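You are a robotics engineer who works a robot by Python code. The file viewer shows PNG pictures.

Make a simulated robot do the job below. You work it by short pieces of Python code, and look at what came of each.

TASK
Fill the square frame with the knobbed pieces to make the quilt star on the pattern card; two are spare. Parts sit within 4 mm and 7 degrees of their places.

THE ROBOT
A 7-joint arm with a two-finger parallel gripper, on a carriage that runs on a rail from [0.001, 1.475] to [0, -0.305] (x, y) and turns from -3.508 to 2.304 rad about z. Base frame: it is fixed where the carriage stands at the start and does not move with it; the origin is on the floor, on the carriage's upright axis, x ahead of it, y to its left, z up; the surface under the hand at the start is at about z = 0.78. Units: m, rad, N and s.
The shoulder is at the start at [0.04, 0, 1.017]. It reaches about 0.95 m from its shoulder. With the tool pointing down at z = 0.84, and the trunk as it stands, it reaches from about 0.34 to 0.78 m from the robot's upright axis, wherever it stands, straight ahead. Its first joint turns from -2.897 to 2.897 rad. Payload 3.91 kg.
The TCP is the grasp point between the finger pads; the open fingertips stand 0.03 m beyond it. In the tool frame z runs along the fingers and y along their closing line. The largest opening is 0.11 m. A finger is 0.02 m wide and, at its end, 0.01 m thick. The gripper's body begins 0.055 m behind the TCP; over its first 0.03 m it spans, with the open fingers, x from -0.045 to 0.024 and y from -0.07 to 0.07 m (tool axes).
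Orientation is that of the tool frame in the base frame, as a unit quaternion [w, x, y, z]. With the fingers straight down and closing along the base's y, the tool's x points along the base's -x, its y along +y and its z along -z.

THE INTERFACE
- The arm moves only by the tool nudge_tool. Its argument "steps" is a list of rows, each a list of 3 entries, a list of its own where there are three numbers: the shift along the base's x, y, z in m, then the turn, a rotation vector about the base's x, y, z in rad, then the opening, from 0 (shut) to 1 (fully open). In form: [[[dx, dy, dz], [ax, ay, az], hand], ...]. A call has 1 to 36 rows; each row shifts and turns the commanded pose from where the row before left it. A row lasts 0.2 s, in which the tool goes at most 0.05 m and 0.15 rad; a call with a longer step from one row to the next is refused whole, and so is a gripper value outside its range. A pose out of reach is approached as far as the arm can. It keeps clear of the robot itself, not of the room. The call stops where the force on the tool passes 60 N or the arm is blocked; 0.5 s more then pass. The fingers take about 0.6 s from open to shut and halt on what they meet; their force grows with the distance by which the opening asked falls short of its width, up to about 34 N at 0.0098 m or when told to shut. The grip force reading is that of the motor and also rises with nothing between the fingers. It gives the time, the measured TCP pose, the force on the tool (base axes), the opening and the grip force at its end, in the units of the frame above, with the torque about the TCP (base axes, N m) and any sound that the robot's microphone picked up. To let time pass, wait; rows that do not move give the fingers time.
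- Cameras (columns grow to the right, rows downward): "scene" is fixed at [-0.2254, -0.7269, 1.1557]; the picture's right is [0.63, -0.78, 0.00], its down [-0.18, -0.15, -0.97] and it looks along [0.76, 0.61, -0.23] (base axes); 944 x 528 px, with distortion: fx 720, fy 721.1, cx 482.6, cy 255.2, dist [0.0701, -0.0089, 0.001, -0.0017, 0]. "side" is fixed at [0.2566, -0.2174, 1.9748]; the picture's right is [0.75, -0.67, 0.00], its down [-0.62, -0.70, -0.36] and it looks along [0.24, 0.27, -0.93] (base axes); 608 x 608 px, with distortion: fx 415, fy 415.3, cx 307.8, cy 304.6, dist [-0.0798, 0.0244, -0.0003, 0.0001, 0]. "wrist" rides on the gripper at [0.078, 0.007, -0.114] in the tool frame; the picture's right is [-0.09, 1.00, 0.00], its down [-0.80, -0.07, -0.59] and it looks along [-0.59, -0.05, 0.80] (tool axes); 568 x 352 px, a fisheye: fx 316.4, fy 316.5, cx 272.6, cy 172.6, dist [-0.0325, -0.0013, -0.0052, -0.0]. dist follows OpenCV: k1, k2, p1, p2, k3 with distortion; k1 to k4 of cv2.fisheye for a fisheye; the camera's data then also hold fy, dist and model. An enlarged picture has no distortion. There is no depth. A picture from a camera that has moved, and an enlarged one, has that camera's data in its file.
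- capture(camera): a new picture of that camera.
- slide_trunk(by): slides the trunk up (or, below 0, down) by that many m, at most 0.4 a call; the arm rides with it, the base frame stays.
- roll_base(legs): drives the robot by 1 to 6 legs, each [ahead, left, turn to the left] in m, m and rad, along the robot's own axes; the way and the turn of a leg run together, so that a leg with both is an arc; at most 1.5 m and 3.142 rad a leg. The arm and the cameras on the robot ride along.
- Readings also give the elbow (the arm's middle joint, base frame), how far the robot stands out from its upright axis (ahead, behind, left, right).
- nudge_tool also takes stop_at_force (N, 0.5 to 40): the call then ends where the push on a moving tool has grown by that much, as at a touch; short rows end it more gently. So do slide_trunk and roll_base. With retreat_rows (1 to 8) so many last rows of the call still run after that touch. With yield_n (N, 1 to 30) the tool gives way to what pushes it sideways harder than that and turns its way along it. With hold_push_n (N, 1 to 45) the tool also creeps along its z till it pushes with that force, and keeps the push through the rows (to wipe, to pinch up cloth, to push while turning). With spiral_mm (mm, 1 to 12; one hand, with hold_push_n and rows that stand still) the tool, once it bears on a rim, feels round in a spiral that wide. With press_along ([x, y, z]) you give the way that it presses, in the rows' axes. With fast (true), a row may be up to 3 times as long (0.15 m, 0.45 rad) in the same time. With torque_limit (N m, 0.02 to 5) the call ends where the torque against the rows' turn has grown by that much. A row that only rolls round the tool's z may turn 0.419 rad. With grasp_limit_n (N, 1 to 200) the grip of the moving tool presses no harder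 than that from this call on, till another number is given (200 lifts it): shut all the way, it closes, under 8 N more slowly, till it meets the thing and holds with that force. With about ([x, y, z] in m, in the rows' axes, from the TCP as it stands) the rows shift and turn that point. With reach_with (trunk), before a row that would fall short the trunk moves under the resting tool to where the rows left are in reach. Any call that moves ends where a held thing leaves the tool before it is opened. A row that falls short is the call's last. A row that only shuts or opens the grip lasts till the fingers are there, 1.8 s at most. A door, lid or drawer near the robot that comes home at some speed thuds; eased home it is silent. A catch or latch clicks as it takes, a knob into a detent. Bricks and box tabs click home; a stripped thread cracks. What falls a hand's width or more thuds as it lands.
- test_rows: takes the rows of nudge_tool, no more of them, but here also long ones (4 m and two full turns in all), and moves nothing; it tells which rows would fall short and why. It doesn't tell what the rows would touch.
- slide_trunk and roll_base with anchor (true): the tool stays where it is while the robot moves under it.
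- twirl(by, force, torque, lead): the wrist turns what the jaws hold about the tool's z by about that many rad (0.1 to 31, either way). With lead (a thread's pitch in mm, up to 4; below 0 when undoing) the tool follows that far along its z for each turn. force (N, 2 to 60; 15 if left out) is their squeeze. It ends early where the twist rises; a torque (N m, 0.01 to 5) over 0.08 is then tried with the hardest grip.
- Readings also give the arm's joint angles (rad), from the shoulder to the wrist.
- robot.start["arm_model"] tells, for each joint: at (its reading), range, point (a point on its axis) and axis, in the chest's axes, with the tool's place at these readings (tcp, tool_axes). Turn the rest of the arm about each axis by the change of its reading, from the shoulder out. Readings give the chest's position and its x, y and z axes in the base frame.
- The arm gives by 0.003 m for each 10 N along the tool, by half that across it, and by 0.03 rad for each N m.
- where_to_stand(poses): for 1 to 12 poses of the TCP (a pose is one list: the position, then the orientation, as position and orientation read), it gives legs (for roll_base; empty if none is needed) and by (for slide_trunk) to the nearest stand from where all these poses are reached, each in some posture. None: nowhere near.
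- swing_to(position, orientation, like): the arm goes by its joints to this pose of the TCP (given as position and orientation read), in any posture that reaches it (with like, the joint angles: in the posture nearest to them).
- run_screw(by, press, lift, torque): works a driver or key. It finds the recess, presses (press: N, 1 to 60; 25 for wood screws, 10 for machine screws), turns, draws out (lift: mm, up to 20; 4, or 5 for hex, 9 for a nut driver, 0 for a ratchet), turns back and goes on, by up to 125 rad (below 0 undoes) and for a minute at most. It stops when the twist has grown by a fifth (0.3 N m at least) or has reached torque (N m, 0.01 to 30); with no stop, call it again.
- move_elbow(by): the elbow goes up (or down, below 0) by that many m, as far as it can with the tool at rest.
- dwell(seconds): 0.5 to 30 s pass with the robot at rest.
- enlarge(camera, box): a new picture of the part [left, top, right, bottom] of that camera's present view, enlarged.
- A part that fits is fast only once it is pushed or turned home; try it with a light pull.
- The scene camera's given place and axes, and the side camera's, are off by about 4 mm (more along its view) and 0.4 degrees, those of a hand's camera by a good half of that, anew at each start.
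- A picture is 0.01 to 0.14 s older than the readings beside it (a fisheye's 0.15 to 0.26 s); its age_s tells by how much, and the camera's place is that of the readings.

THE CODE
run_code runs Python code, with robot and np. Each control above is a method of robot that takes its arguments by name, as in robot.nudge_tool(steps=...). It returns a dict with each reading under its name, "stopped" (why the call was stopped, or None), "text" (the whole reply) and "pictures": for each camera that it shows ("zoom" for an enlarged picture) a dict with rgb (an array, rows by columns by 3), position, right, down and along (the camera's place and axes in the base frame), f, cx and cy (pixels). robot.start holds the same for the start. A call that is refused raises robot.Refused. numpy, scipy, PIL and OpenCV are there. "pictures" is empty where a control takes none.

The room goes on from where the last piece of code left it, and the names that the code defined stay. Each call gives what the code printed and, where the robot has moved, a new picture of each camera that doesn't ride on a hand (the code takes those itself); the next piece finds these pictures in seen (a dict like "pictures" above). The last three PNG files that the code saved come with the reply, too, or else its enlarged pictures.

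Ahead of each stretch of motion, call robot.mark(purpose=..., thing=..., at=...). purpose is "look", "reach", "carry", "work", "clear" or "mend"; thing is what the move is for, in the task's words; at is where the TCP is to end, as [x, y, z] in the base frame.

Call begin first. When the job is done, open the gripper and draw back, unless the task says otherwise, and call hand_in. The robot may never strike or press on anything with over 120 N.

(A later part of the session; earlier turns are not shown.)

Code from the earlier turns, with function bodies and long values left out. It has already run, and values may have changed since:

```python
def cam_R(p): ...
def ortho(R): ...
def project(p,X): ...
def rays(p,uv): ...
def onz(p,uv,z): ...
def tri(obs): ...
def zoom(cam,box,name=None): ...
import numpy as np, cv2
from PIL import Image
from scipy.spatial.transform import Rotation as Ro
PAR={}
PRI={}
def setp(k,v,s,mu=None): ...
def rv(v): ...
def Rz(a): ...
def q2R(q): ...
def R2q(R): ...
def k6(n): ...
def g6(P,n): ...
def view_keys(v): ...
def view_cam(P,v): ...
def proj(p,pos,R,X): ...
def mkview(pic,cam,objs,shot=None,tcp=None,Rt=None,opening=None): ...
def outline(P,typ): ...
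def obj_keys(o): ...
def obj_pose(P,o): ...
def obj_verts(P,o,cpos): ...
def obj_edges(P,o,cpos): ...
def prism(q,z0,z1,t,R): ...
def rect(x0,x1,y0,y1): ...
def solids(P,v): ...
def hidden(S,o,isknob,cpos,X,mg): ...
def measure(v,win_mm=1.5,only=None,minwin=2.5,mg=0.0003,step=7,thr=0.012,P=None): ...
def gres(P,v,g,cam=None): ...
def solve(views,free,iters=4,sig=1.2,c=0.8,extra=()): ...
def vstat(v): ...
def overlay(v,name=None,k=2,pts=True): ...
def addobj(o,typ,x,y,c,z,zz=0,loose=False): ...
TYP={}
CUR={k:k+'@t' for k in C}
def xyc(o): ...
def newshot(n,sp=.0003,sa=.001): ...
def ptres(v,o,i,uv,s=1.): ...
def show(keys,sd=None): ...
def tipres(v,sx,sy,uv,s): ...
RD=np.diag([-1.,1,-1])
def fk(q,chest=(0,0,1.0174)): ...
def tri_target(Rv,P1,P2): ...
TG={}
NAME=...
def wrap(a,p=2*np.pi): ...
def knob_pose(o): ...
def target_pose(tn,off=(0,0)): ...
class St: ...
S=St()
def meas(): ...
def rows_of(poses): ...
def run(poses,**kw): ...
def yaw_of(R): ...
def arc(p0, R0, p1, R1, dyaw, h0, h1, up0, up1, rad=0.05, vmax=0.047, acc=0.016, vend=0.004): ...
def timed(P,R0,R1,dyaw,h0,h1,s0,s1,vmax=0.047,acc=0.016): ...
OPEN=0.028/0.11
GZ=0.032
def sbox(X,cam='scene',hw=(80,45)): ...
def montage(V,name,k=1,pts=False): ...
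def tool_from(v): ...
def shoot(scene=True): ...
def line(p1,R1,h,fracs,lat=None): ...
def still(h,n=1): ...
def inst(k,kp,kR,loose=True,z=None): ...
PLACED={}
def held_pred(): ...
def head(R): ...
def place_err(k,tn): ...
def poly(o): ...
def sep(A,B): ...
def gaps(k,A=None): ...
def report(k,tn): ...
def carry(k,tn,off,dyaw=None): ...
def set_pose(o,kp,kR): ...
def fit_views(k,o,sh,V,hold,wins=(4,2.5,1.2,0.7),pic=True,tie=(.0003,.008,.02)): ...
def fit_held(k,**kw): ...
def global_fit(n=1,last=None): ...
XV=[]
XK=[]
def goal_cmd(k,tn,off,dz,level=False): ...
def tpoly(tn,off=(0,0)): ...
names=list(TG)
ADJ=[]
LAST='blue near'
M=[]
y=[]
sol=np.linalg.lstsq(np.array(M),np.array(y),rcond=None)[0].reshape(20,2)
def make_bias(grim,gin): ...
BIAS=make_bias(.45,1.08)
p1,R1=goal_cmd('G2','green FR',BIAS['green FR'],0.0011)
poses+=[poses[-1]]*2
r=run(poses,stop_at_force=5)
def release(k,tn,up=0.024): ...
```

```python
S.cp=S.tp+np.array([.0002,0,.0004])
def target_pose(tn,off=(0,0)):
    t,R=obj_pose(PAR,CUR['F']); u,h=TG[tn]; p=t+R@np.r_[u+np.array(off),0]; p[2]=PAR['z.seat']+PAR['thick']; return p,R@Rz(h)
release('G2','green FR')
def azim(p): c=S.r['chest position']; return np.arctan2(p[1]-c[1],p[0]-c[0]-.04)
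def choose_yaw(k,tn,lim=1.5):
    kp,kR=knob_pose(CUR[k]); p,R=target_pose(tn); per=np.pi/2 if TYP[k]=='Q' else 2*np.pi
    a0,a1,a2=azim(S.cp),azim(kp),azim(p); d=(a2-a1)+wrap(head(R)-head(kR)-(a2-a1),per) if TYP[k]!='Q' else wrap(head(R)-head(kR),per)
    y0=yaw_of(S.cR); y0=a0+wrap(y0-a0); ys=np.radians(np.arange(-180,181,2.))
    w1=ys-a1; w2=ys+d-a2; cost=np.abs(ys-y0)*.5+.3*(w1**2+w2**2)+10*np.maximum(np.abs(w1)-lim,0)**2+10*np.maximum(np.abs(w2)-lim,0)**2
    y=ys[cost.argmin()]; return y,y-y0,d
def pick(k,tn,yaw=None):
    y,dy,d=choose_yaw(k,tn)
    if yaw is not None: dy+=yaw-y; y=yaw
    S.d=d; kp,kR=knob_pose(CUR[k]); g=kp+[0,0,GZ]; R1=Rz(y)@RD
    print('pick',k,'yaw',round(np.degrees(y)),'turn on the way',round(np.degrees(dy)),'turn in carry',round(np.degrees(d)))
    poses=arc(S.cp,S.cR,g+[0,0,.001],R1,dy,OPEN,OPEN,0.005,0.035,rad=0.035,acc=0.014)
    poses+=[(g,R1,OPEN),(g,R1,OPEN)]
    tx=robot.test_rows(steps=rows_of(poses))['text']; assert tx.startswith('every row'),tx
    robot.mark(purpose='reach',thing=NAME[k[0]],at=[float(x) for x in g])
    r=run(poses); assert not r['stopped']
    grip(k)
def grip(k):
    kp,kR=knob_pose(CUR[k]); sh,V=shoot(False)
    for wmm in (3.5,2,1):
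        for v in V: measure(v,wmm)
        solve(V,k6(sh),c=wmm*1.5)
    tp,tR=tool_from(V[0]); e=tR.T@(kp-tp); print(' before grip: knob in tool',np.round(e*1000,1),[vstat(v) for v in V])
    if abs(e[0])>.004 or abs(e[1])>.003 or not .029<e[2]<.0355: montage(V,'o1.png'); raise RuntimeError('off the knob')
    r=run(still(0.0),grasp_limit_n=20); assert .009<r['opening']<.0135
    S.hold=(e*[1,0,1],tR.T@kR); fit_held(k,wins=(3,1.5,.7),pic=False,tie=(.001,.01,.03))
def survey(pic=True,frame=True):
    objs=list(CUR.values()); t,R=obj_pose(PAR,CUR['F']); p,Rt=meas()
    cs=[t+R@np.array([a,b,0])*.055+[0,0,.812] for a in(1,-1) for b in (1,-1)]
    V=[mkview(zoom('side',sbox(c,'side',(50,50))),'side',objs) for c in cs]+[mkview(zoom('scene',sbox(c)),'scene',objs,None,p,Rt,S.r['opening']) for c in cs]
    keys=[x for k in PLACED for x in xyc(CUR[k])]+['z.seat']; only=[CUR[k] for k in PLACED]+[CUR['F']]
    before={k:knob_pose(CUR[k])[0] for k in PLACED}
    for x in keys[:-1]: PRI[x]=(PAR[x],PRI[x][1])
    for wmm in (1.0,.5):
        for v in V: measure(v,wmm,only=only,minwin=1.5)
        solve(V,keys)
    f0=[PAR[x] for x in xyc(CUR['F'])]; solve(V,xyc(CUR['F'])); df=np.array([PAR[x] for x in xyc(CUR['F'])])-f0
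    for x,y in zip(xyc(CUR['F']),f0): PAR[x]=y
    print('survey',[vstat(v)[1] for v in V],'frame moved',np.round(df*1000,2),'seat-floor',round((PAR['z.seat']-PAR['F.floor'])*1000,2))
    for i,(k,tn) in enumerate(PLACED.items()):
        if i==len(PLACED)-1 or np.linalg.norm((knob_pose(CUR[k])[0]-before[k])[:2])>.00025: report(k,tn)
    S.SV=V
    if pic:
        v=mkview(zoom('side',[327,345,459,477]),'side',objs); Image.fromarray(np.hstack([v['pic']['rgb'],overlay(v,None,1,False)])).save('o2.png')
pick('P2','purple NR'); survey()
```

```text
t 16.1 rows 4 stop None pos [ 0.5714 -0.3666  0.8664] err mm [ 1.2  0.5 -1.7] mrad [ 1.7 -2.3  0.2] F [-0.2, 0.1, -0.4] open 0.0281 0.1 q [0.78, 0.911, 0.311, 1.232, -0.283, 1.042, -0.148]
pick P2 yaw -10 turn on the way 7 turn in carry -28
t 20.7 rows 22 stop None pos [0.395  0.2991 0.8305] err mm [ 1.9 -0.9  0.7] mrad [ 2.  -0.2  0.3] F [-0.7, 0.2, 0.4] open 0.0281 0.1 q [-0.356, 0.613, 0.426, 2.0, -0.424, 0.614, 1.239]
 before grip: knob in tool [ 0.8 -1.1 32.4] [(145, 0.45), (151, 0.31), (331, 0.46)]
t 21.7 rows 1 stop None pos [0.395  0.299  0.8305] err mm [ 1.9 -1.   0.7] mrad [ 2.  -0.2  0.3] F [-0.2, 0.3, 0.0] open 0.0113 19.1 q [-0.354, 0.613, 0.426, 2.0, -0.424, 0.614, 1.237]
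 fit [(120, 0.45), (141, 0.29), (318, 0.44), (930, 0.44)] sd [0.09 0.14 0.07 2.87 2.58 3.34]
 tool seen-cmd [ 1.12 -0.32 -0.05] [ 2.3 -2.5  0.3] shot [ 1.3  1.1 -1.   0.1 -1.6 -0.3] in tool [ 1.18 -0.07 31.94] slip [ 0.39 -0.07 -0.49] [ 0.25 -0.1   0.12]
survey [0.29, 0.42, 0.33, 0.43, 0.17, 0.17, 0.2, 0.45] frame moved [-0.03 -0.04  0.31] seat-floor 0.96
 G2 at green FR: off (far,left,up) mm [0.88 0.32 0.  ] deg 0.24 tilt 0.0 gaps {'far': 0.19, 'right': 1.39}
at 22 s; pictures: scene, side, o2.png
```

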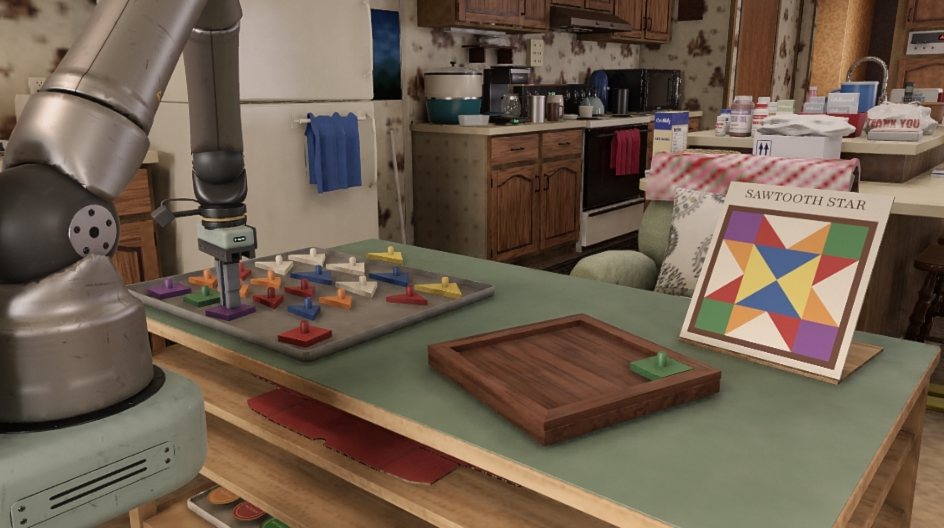

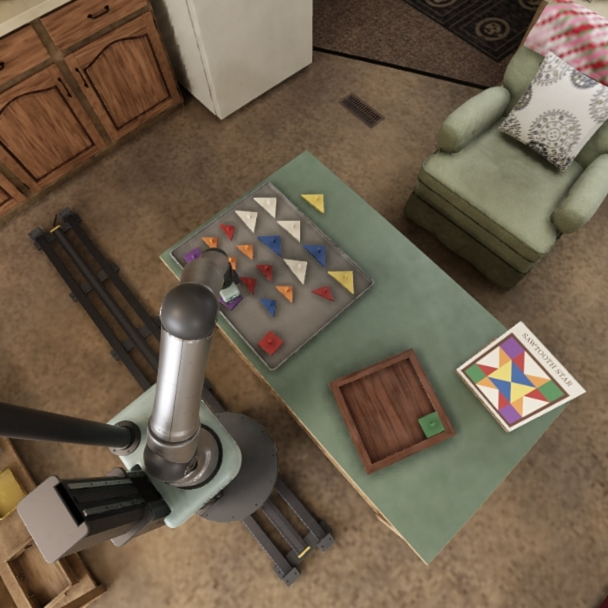

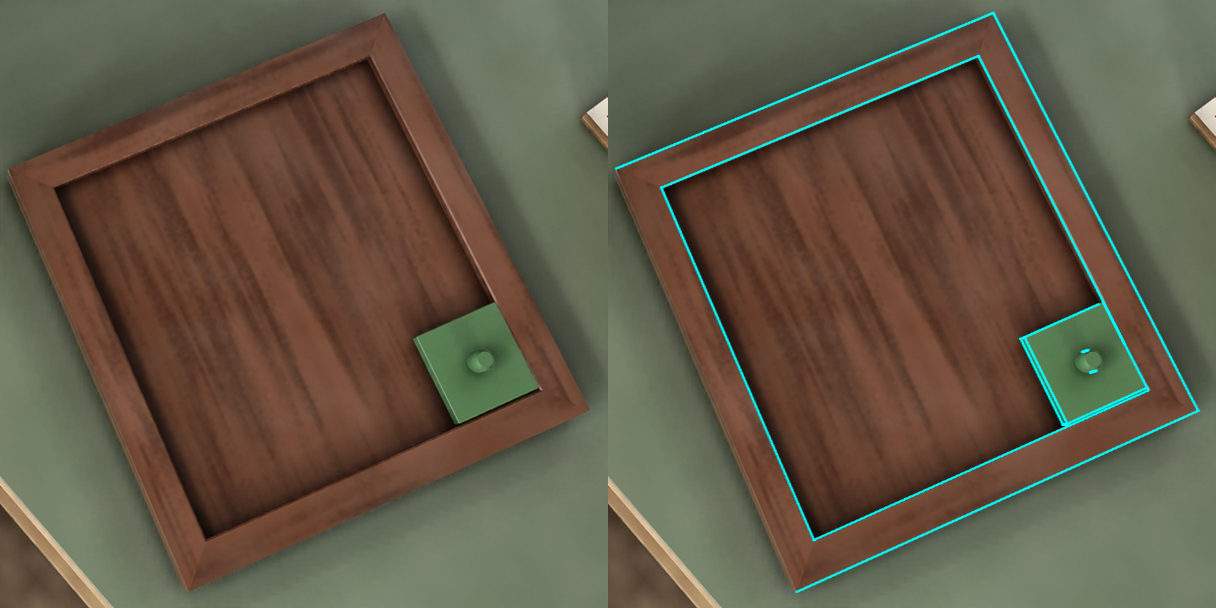

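```python
XV+=S.SV; XK+=xyc(CUR['G2'])+['z.seat']
HOV=0.016
def rebase(f=0.6):
    S.cp=S.cp+f*(S.tp-S.cp); S.cR=rv(f*Ro.from_matrix(S.tR@S.cR.T).as_rotvec())@S.cR
def carry(k,tn,off,acc=0.014):
    rebase()
    kp,kR=held_pred(); p,R=target_pose(tn,BIAS[tn]+np.array(off)); p=p+[0,0,HOV]; per=np.pi/2 if TYP[k]=='Q' else 2*np.pi
    d=S.d+wrap(head(R)-head(kR)-S.d,per); S.off=np.array(off)
    R1=Rz(d)@S.cR; p1=p-R1@S.hold[0]
    poses=arc(S.cp,S.cR,p1+[0,0,.002],R1,d,0,0,0.032,0.02,rad=0.04,acc=acc); poses+=[(p1+[0,0,.0005],R1,0)]+[(p1,R1,0)]*4
    tx=robot.test_rows(steps=rows_of(poses))['text']; assert tx.startswith('every row'),tx
    robot.mark(purpose='carry',thing=NAME[k[0]],at=[float(x) for x in target_pose(tn,BIAS[tn])[0]-R1@S.hold[0]])
    r=run(poses); assert not r['stopped']
    fit_held(k); report(k,tn)
def plan_gaps(k,tn,off):
    t,R=obj_pose(PAR,CUR['F']); return gaps(k,tpoly(tn,off)@R[:2,:2].T+t[:2])
def lower(k,tn,dz=0.0013):
    rebase(.5); c0=(S.cp.copy(),S.cR.copy()); e=(S.tp-S.cp)*0.7
    pa,Ra=goal_cmd(k,tn,BIAS[tn]+S.off,0.0075); pb,Rb=goal_cmd(k,tn,BIAS[tn],dz); pa=pa+e; pb=pb+e
    print(' entry gaps',plan_gaps(k,tn,BIAS[tn]+S.off),'end gaps',plan_gaps(k,tn,BIAS[tn]))
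    poses=line(pa,Ra,0,[.15,.42,.72,1],[.55,.95,1,1]); S.cp,S.cR=pa,Ra
    poses+=line(pb,Rb,0,[.35,.65,.88,1],[.3,.7,.95,1]); S.cp,S.cR=c0; poses+=[poses[-1]]*3
    r=run(poses,stop_at_force=5); print(' mean force',r.get('mean force'))
    fit_held(k); report(k,tn)
    if r['stopped']: S.cp=S.tp.copy()
carry('P2','purple NR',(.0018,.0018))
lower('P2','purple NR')
```

```text
t 26.6 rows 24 stop None pos [ 0.416  -0.3103  0.8603] err mm [1.3 0.6 0.5] mrad [3.3 0.7 0.7] F [0.5, -0.2, -0.6] open 0.0113 19.2 q [0.817, 0.557, 0.155, 1.908, -0.124, 0.688, 0.073]
 fit [(134, 0.33), (95, 0.35), (73, 0.14), (309, 0.75)] sd [0.09 0.09 0.06 1.98 2.18 3.23]
 tool seen-cmd [ 1.06 -0.31 -0.27] [ 2.5  0.1 -0.3] shot [ 1.  -1.5 -0.5 -0.7 -0.3 -1.3] in tool [ 1.18  0.04 31.77] slip [ 0.01  0.11 -0.17] [0.06 0.23 0.31]
 P2 at purple NR: off (far,left,up) mm [ 2.35  1.5  15.9 ] deg 0.29 tilt 0.48 gaps {'near': 3.39, 'right': 2.54}
 entry gaps {'near': 2.44, 'right': 2.44} end gaps {'near': 0.64, 'right': 0.64}
t 29.0 rows 11 stop None pos [ 0.4128 -0.3115  0.8455] err mm [0.7 0.6 0.5] mrad [2.  0.6 6. ] F [0.9, -0.1, -0.2] open 0.0113 19.3 q [0.819, 0.583, 0.148, 1.916, -0.129, 0.653, 0.072]
 mean force [0.1, 0.41, -0.19]
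 fit [(99, 0.25), (65, 0.29), (68, 0.12), (242, 0.27)] sd [0.09 0.09 0.06 2.05 2.47 3.75]
 tool seen-cmd [ 0.83 -0.78 -0.63] [2.8 1.2 5. ] shot [-0.5 -2.1 -1.5 -0.   0.1 -1.9] in tool [ 1.31 -0.08 31.67] slip [ 0.12 -0.13 -0.11] [ 0.16 -0.38 -0.24]
 P2 at purple NR: off (far,left,up) mm [ 0.12 -1.07  0.82] deg 0.05 tilt 0.63 gaps {'near': 1.28, 'right': 0.09}
at 29 s; pictures: scene, side, o1.png
```

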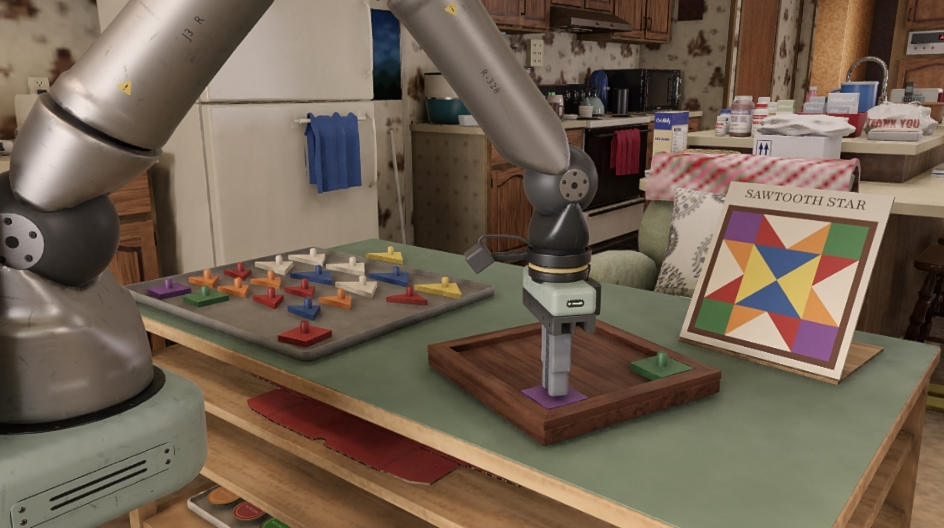

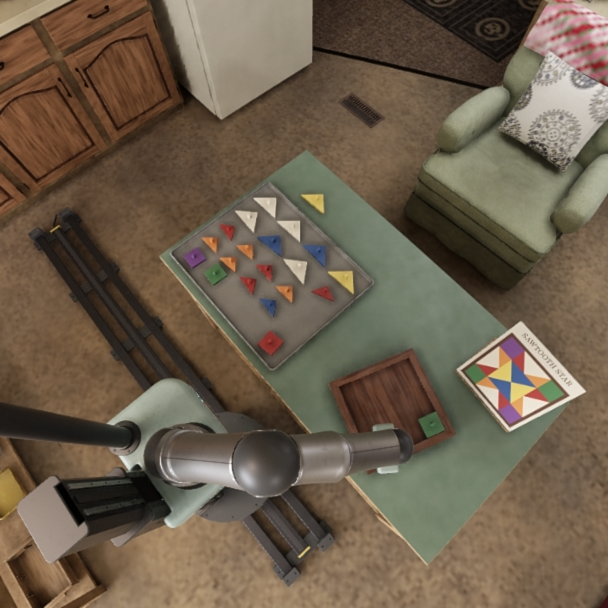

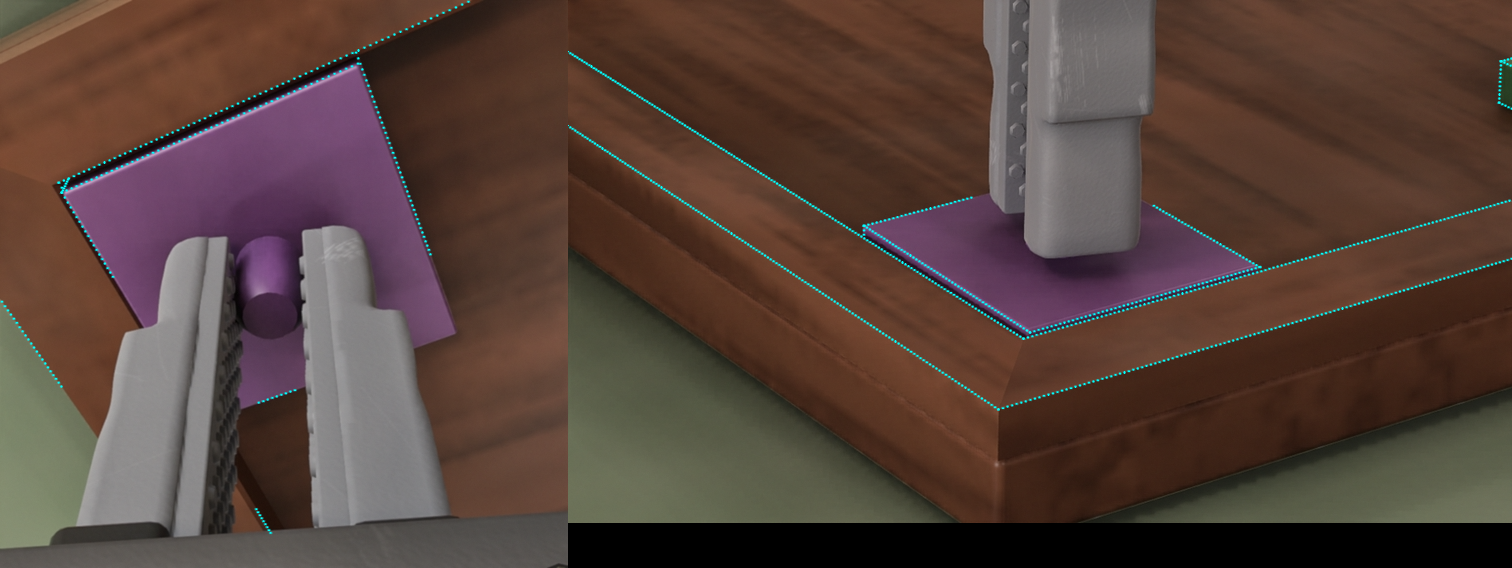

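```python
def lower(k,tn,dz=0.0013):
    c0=(S.cp.copy(),S.cR.copy())
    pa,Ra=goal_cmd(k,tn,BIAS[tn]+S.off,0.0075); pb,Rb=goal_cmd(k,tn,BIAS[tn],dz)
    print(' entry gaps',plan_gaps(k,tn,BIAS[tn]+S.off),'end gaps',plan_gaps(k,tn,BIAS[tn]))
    poses=line(pa,Ra,0,[.15,.42,.72,1],[.55,.95,1,1]); S.cp,S.cR=pa,Ra
    poses+=line(pb,Rb,0,[.35,.65,.88,1],[.3,.7,.95,1]); S.cp,S.cR=c0; poses+=[poses[-1]]*3
    r=run(poses,stop_at_force=5); print(' mean force',r.get('mean force'))
    fit_held(k); report(k,tn); print(' aim',np.round(BIAS[tn]*1000,2))
    if r['stopped']: S.cp=S.tp.copy()
def setdown(k,tn):
    e,a,tl=place_err(k,tn); assert e[2]<.003 and tl<2,(e,tl)
    d=BIAS[tn]-e[:2]; assert np.abs(d).max()<.002,d
    p1,R1=goal_cmd(k,tn,e[:2]+d*0.8,0.0001)
    if abs(a)<np.radians(.35): R1=S.cR
    if np.linalg.norm(p1-S.cp)>.0003: run(line(p1,R1,0,[.3,1],[.9,1]))
    fit_held(k,wins=(2.5,1.2,.7),pic=False); report(k,tn); assert place_err(k,tn)[0][2]<.0015
    release(k,tn)
setdown('P2','purple NR')
pick('W4','white right'); survey()
```

```text
t 29.5 rows 2 stop None pos [ 0.4118 -0.311   0.8458] err mm [0.  0.5 1.6] mrad [2.  0.6 6. ] F [0.1, 0.2, -0.4] open 0.0113 18.9 q [0.817, 0.581, 0.148, 1.92, -0.129, 0.651, 0.072]
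 fit [(95, 0.51), (62, 0.34), (67, 0.22), (241, 0.4)] sd [0.09 0.1  0.06 2.16 2.34 3.86]
 tool seen-cmd [ 1.29 -1.28 -0.04] [1.4 4.  3.9] shot [ 1.2 -1.4 -2.2  0.6  3.6 -2.1] in tool [ 1.46 -0.02 31.63] slip [ 0.16  0.07 -0.04] [0.06 0.48 0.12]
 P2 at purple NR: off (far,left,up) mm [-0.01 -0.93  0.73] deg 0.11 tilt 0.8 gaps {'near': 1.12, 'right': 0.2}
t 30.9 rows 4 stop None pos [ 0.4103 -0.3107  0.8686] err mm [-1.5  0.8  0.4] mrad [ 2.7  2.5 -2.9] F [-0.5, -0.1, 0.6] open 0.028 0.0 q [0.82, 0.536, 0.152, 1.916, -0.115, 0.698, 0.07]
pick W4 yaw -38 turn on the way 0 turn in carry 75
t 35.1 rows 20 stop None pos [0.6188 0.2379 0.83  ] err mm [0.4 0.3 0.2] mrad [ 1.2 -2.5  1.4] F [1.1, -0.5, -0.9] open 0.028 0.1 q [-0.258, 0.899, 0.218, 1.349, -0.215, 0.915, 1.19]
 before grip: knob in tool [ 0.3 -0.2 32.2] [(94, 0.7), (223, 0.47), (217, 0.61)]
t 36.4 rows 1 stop None pos [0.6188 0.238  0.8299] err mm [0.4 0.4 0.1] mrad [0.  0.  1.4] F [-0.1, -0.4, 0.7] open 0.0113 15.6 q [-0.258, 0.899, 0.218, 1.349, -0.215, 0.916, 1.19]
 fit [(93, 0.23), (237, 0.33), (218, 0.49), (1093, 0.52)] sd [0.07 0.09 0.08 2.4  3.47 1.61]
 tool seen-cmd [0.29 0.23 0.28] [-2.5 -3.   0.3] shot [ 1.8 -0.9 -0.1 -3.  -1.5  0.1] in tool [ 0.09  0.06 32.11] slip [-0.17  0.06 -0.12] [ 0.22 -0.19 -0.03]
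survey [0.29, 0.46, 0.31, 0.48, 0.17, 0.2, 0.19, 0.45] frame moved [-0.   -0.05  0.54] seat-floor 1.0
 P2 at purple NR: off (far,left,up) mm [-0.66 -0.73  0.  ] deg -0.23 tilt 0.0 gaps {'near': 0.41, 'right': 0.33}
at 36 s; pictures: scene, side, o2.png
```

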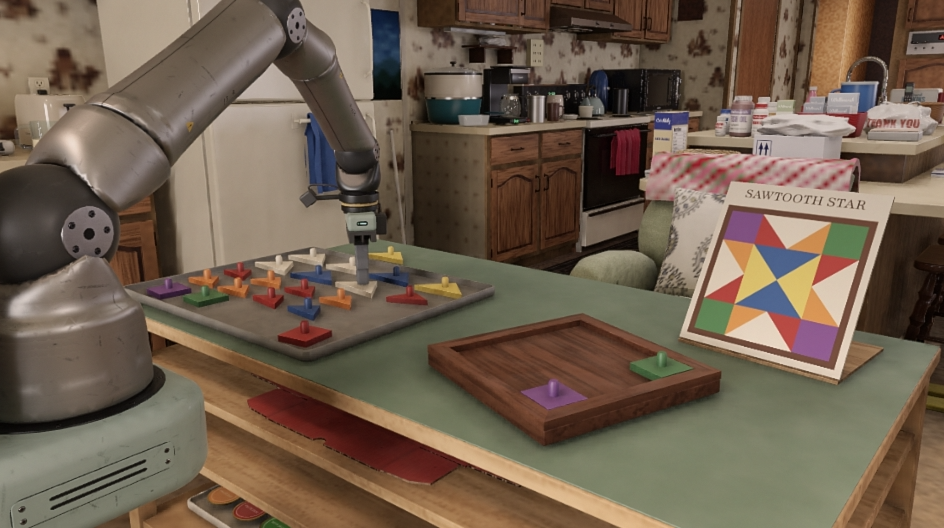

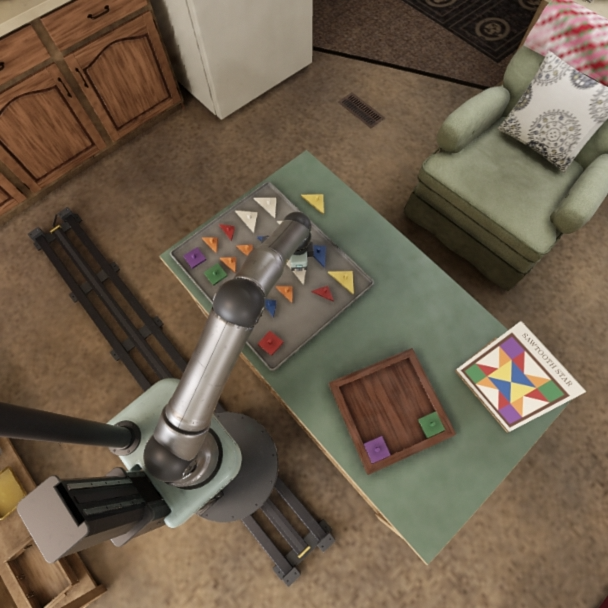

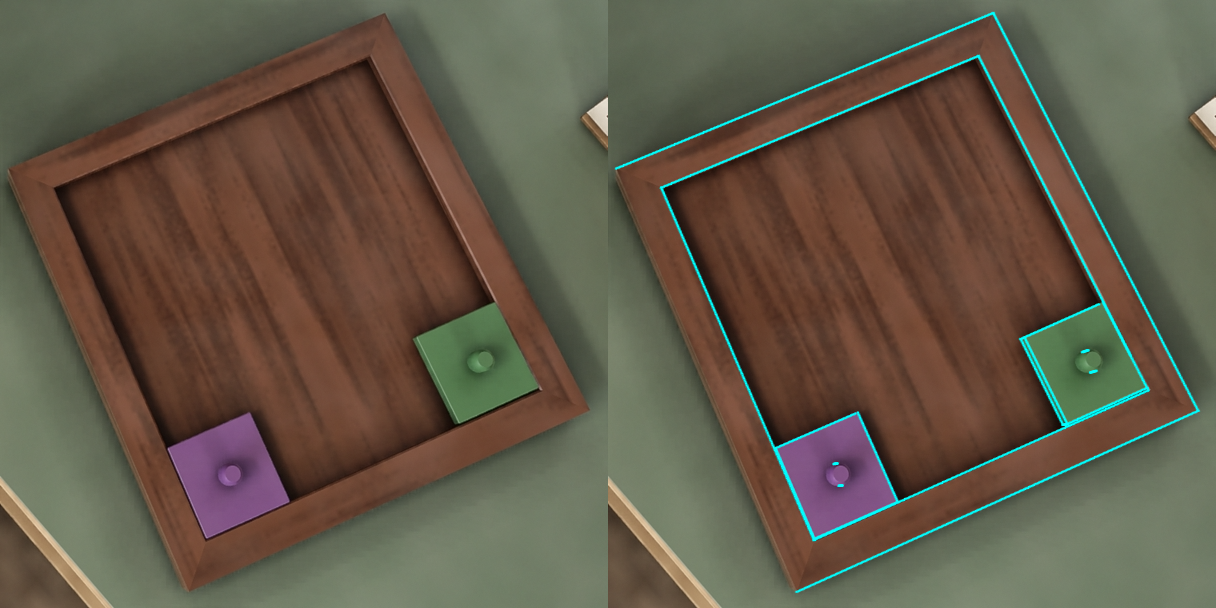

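```python
def okfit(k,tn):
    st_=[vstat(v) for v in S.V]; e,a,tl=place_err(k,tn)
    assert st_[0][1]<1.3 and st_[3][1]<1.3 and tl<1.5 and abs(a)<np.radians(4) and np.abs(e[:2]-BIAS[tn]-S.off).max()<.003,(st_,e,a,tl)
def put(k,tn,off):
    carry(k,tn,off); okfit(k,tn); lower(k,tn)
put('W4','white right',(0,.002))
```

```text
t 41.4 rows 24 stop None pos [ 0.491  -0.3415  0.8596] err mm [ 2.2  0.4 -0.4] mrad [-4.5 -1.3 -4. ] F [0.4, -0.2, -0.3] open 0.0109 20.4 q [0.97, 0.757, 0.468, 1.614, -0.421, 0.871, -0.99]
 fit [(128, 0.53), (154, 0.37), (258, 0.37), (483, 0.39)] sd [0.1  0.07 0.1  4.04 2.28 1.43]
 tool seen-cmd [ 2.23  1.03 -0.69] [-5.4  4.8 -1.9] shot [ 0.2  1.6 -0.7 -1.2  2.6  1.6] in tool [ 0.04  0.07 32.28] slip [-0.05  0.01  0.17] [-0.35 -0.14 -0.14]
 W4 at white right: off (far,left,up) mm [ 1.68  3.01 15.14] deg -0.25 tilt 0.14 gaps {'right': 3.69, 'G2': 0.74, 'P2': 3.72}
 entry gaps {'right': 2.64, 'G2': 2.64, 'P2': 2.46} end gaps {'right': 0.64, 'G2': 2.65, 'P2': 2.46}
t 43.8 rows 11 stop None pos [ 0.4862 -0.343   0.8466] err mm [0.2 1.7 0.4] mrad [-0.  -1.9 -1.4] F [1.4, 2.2, 0.2] open 0.0109 20.4 q [0.977, 0.775, 0.461, 1.625, -0.429, 0.843, -1.0]
 mean force [0.9, 2.17, 0.31]
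 fit [(90, 1.12), (110, 0.52), (235, 0.28), (447, 0.35)] sd [0.13 0.09 0.12 4.11 2.65 1.98]
 tool seen-cmd [0.56 1.09 0.19] [-0.1  0.9  0. ] shot [-0.6  0.7 -1.3  1.4  0.8  1.4] in tool [ 0.27  0.12 32.06] slip [ 0.23  0.05 -0.22] [-0.09 -0.17 -0.17]
 W4 at white right: off (far,left,up) mm [-1.7  -1.01  2.4 ] deg -0.07 tilt 0.45 gaps {'right': -0.15, 'G2': 4.07, 'P2': 0.55}
 aim [-0.   -0.55]
at 44 s; pictures: scene, side, o1.png
```

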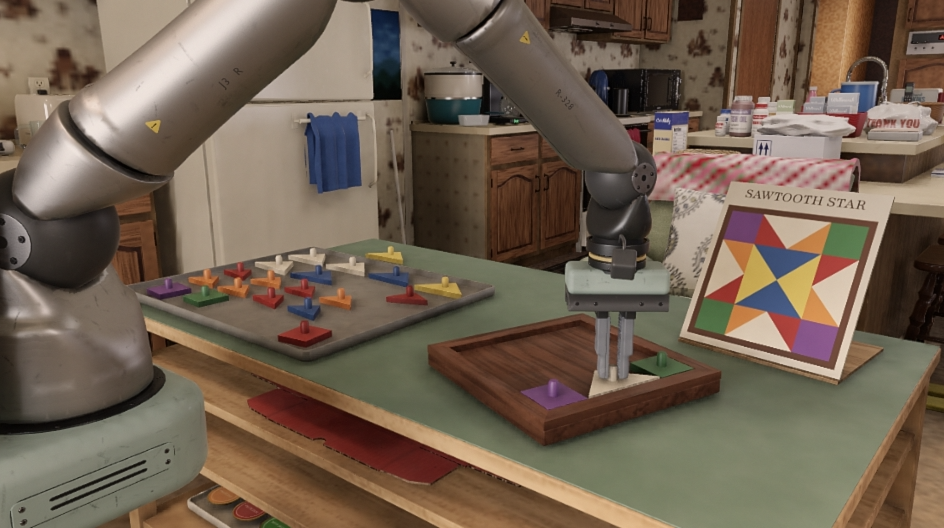

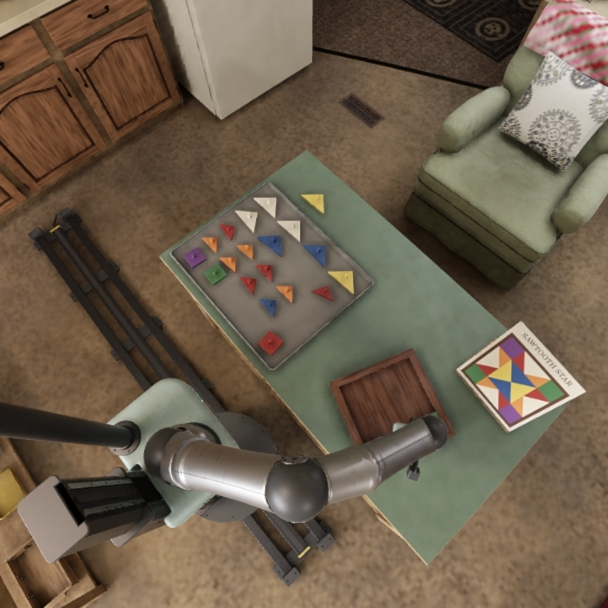

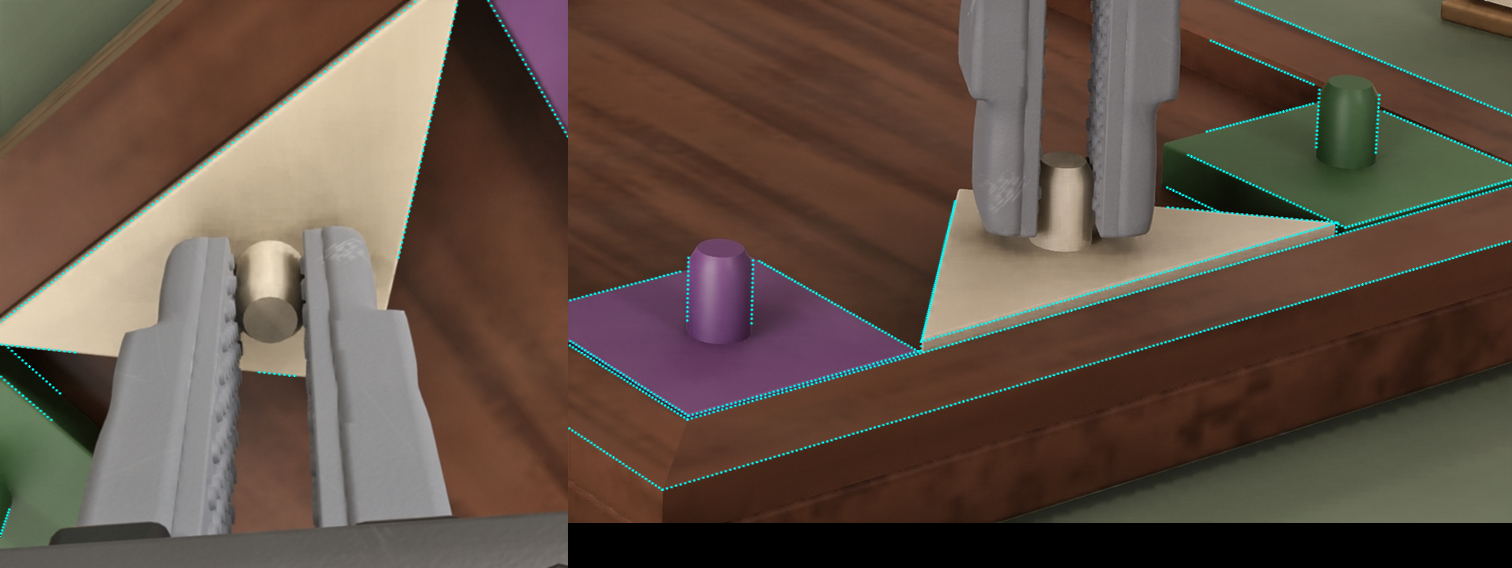

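```python
def setdown(k,tn,extra=(0,0),gain=0.9):
    e,a,tl=place_err(k,tn); assert e[2]<.0035 and tl<2,(e,tl)
    d=BIAS[tn]-e[:2]; assert np.abs(d).max()<.0025,d
    p1,R1=goal_cmd(k,tn,e[:2]+d*gain+np.array(extra),0.0003)
    if abs(a)<np.radians(.3): R1=S.cR
    big=np.linalg.norm(d)>.0008
    if np.linalg.norm(p1-S.cp)>.0003:
        poses=line(p1,R1,0,[.1,.3,.65,1],[.5,.9,1,1]) if big else line(p1,R1,0,[.3,1],[.9,1])
        run(poses+[poses[-1]]*(2 if big else 1))
        fit_held(k,wins=(2.5,1.2,.7),pic=False); report(k,tn)
    e=place_err(k,tn)[0]; assert e[2]<.0015 and np.abs(e[:2]-BIAS[tn]).max()<.0011
    release(k,tn)
setdown('W4','white right',extra=(0,.0004))
pick('r4','red right'); survey()
```

```text
t 45.1 rows 6 stop None pos [ 0.4887 -0.3439  0.845 ] err mm [1.  0.5 0.9] mrad [-0.7  0.  -1.4] F [-0.3, 2.5, 2.5] open 0.0109 19.8 q [0.972, 0.782, 0.457, 1.618, -0.431, 0.843, -0.997]
 fit [(84, 0.27), (109, 0.31), (232, 0.31), (415, 0.34)] sd [0.1  0.08 0.2  4.31 5.96 1.98]
 tool seen-cmd [ 0.36  0.37 -0.28] [-1.3  2.8  0.1] shot [ 1.   1.7 -0.8  1.4 -0.1  0.5] in tool [ 0.15  0.12 32.09] slip [-0.12  0.    0.03] [0.02 0.23 0.07]
 W4 at white right: off (far,left,up) mm [-0.1 -0.9 -0.2] deg 0.0 tilt 0.13 gaps {'right': 0.02, 'G2': 2.64, 'P2': 2.05}
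t 46.5 rows 4 stop None pos [ 0.4882 -0.3453  0.8656] err mm [ 0.5 -0.9 -2.5] mrad [-0.7  0.   0.5] F [-0.5, 0.2, -0.5] open 0.0281 0.1 q [0.983, 0.749, 0.471, 1.611, -0.414, 0.881, -1.014]
pick r4 yaw 10 turn on the way -28 turn in carry 3
t 50.2 rows 18 stop None pos [0.6214 0.1223 0.8323] err mm [-0.7 -0.1  2.5] mrad [-0.2  2.  -2.3] F [0.0, 0.4, 0.1] open 0.0281 0.1 q [0.037, 0.852, 0.377, 1.491, -0.37, 0.873, 0.29]
 before grip: knob in tool [-0.3 -0.5 33.7] [(115, 0.76), (59, 0.55), (134, 0.54)]
t 51.2 rows 1 stop None pos [0.6214 0.1223 0.8323] err mm [-0.7 -0.1  2.5] mrad [-0.2  2.  -2.3] F [0.0, -0.3, -0.8] open 0.0112 18.6 q [0.037, 0.852, 0.375, 1.491, -0.37, 0.873, 0.29]
 fit [(97, 0.44), (60, 0.22), (122, 0.27), (510, 0.57)] sd [0.16 0.17 0.11 3.81 6.3  3.  ]
 tool seen-cmd [-0.08  0.41  1.02] [-0.5  3.9 -2.5] shot [ 1.4  0.  -0.2  0.7  1.2 -1.1] in tool [-0.41  0.03 32.96] slip [-0.09  0.03 -0.76] [ 0.59 -0.17  0.06]
survey [0.29, 0.41, 0.31, 0.48, 0.19, 0.2, 0.18, 0.4] frame moved [ 0.   -0.04  0.51] seat-floor 0.96
 W4 at white right: off (far,left,up) mm [-0.12 -0.95  0.  ] deg 0.02 tilt 0.0 gaps {'right': -0.04, 'G2': 2.75, 'P2': 2.01}
at 51 s; pictures: scene, side, o2.png
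```

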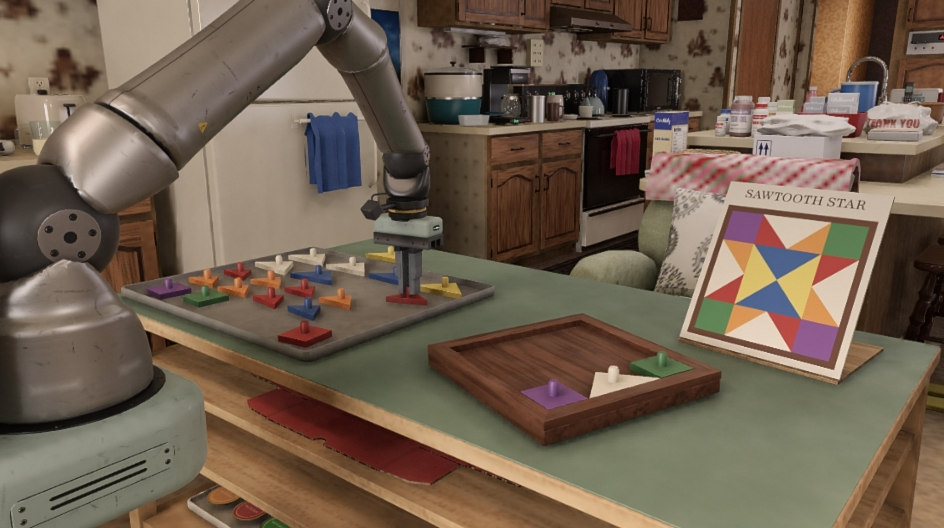

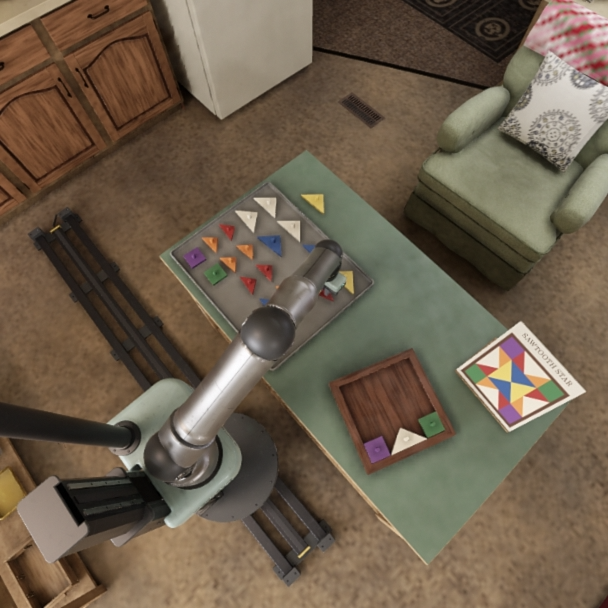

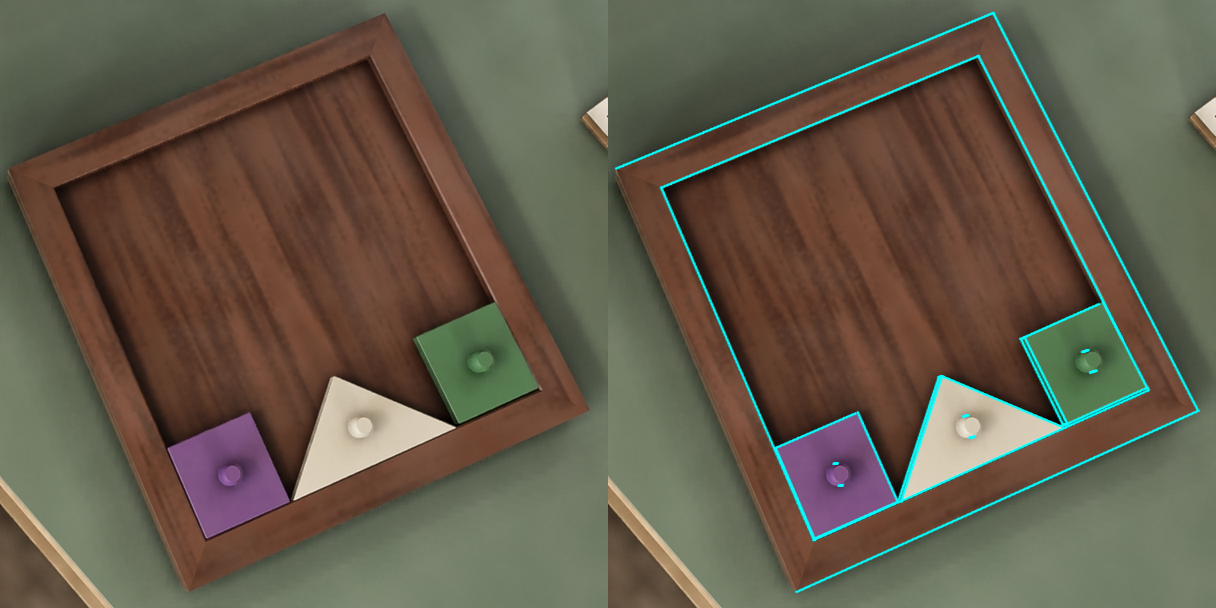

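```python
S.OFFS=np.array([.0003,-.0006,-.0004]); HOV=0.015; ERR=[]
def carry(k,tn,off,acc=0.014):
    kp,kR=held_pred(); p,R=target_pose(tn,BIAS[tn]+np.array(off)); p=p+[0,0,HOV]; per=np.pi/2 if TYP[k]=='Q' else 2*np.pi
    d=S.d+wrap(head(R)-head(kR)-S.d,per); S.off=np.array(off)
    R1=Rz(d)@S.cR; p1=p-R1@S.hold[0]-S.OFFS
    poses=arc(S.cp,S.cR,p1+[0,0,.008],R1,d,0,0,0.032,0.016,rad=0.04,acc=acc)[:-1]
    z=poses[-1][0][2]-p1[2]; poses+=[(p1+[0,0,z*f],R1,0) for f in (.6,.33,.14,.04,0,0,0,0)]
    tx=robot.test_rows(steps=rows_of(poses))['text']; assert tx.startswith('every row'),tx
    robot.mark(purpose='carry',thing=NAME[k[0]],at=[float(x) for x in target_pose(tn,BIAS[tn])[0]-R1@S.hold[0]])
    r=run(poses); assert not r['stopped']
    fit_held(k); report(k,tn); ERR.append((k,'hover',S.tp-S.cp))
def lower(k,tn,dz=0.0014,f=0.55):
    c0=(S.cp.copy(),S.cR.copy()); e=(S.tp-S.cp-S.OFFS)*f
    pa,Ra=goal_cmd(k,tn,BIAS[tn]+S.off,0.007); pb,Rb=goal_cmd(k,tn,BIAS[tn],dz); pa=pa+e; pb=pb+e
    print(' entry gaps',plan_gaps(k,tn,BIAS[tn]+S.off),'end gaps',plan_gaps(k,tn,BIAS[tn]))
    poses=line(pa,Ra,0,[.15,.42,.72,1],[.55,.95,1,1]); S.cp,S.cR=pa,Ra
    poses+=line(pb,Rb,0,[.35,.65,.88,1],[.3,.7,.95,1]); S.cp,S.cR=c0; poses+=[poses[-1]]*3
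    r=run(poses,stop_at_force=5); print(' mean force',r.get('mean force'))
    fit_held(k); report(k,tn); print(' aim',np.round(BIAS[tn]*1000,2)); ERR.append((k,'low',S.tp-S.cp))
    if r['stopped']: S.cp=S.tp-S.OFFS
def wedge(tn,m=.0032):
    c,sn=tn.split(); Q=Rz(-['far','right','near','left'].index(sn)*np.pi/2)[:2,:2]
    return Q@np.array([-.924,-.383 if c=='red' else .383])*m
print(wedge('red right'))
put('r4','red right',wedge('red right'))
```

```text
[-0.0012  0.003 ]
t 55.9 rows 23 stop None pos [ 0.531  -0.34    0.8597] err mm [ 1.4 -1.4 -0.5] mrad [-2.7  5.7 -3.2] F [0.0, -0.4, 0.0] open 0.0112 18.3 q [0.834, 0.806, 0.354, 1.477, -0.326, 0.922, -0.599]
 fit [(175, 0.55), (194, 0.36), (112, 0.2), (495, 0.26)] sd [0.09 0.09 0.07 3.08 4.84 2.85]
 tool seen-cmd [ 0.28 -1.54 -1.39] [-0.7  6.6 -2.4] shot [ 0.4 -0.6 -1.2  0.5  2.6 -0.3] in tool [-0.37 -0.12 32.84] slip [ 0.03 -0.16 -0.12] [-0.16  0.22  0.04]
 r4 at red right: off (far,left,up) mm [-0.6   0.91 14.14] deg -0.1 tilt 0.69 gaps {'right': 2.52, 'G2': 2.31, 'W4': 1.7}
 entry gaps {'right': 3.95, 'G2': 2.53, 'W4': 2.62} end gaps {'right': 0.99, 'G2': 1.31, 'W4': 1.4}
t 58.3 rows 11 stop None pos [ 0.5293 -0.3419  0.8484] err mm [-0.6 -0.8  1.5] mrad [-2.4  3.8 -4.9] F [0.6, -0.3, -0.6] open 0.0112 18.2 q [0.834, 0.827, 0.347, 1.475, -0.332, 0.902, -0.6]
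 mean force [0.14, -0.04, -0.11]
 fit [(136, 0.57), (164, 0.4), (89, 0.28), (421, 0.34)] sd [0.11 0.12 0.08 3.82 5.4  3.98]
 tool seen-cmd [-0.38 -1.31  0.21] [-0.8  7.4 -4. ] shot [ 0.8  0.2 -0.9  2.7  1.8 -0.8] in tool [-0.32 -0.21 32.93] slip [ 0.05 -0.09  0.1 ] [-0.23 -0.05 -0.36]
 r4 at red right: off (far,left,up) mm [-0.08 -1.51  2.36] deg -0.45 tilt 0.51 gaps {'right': 0.0, 'G2': 1.71, 'W4': 0.12}
 aim [ 0.47 -0.9 ]
at 58 s; pictures: scene, side, o1.png
```

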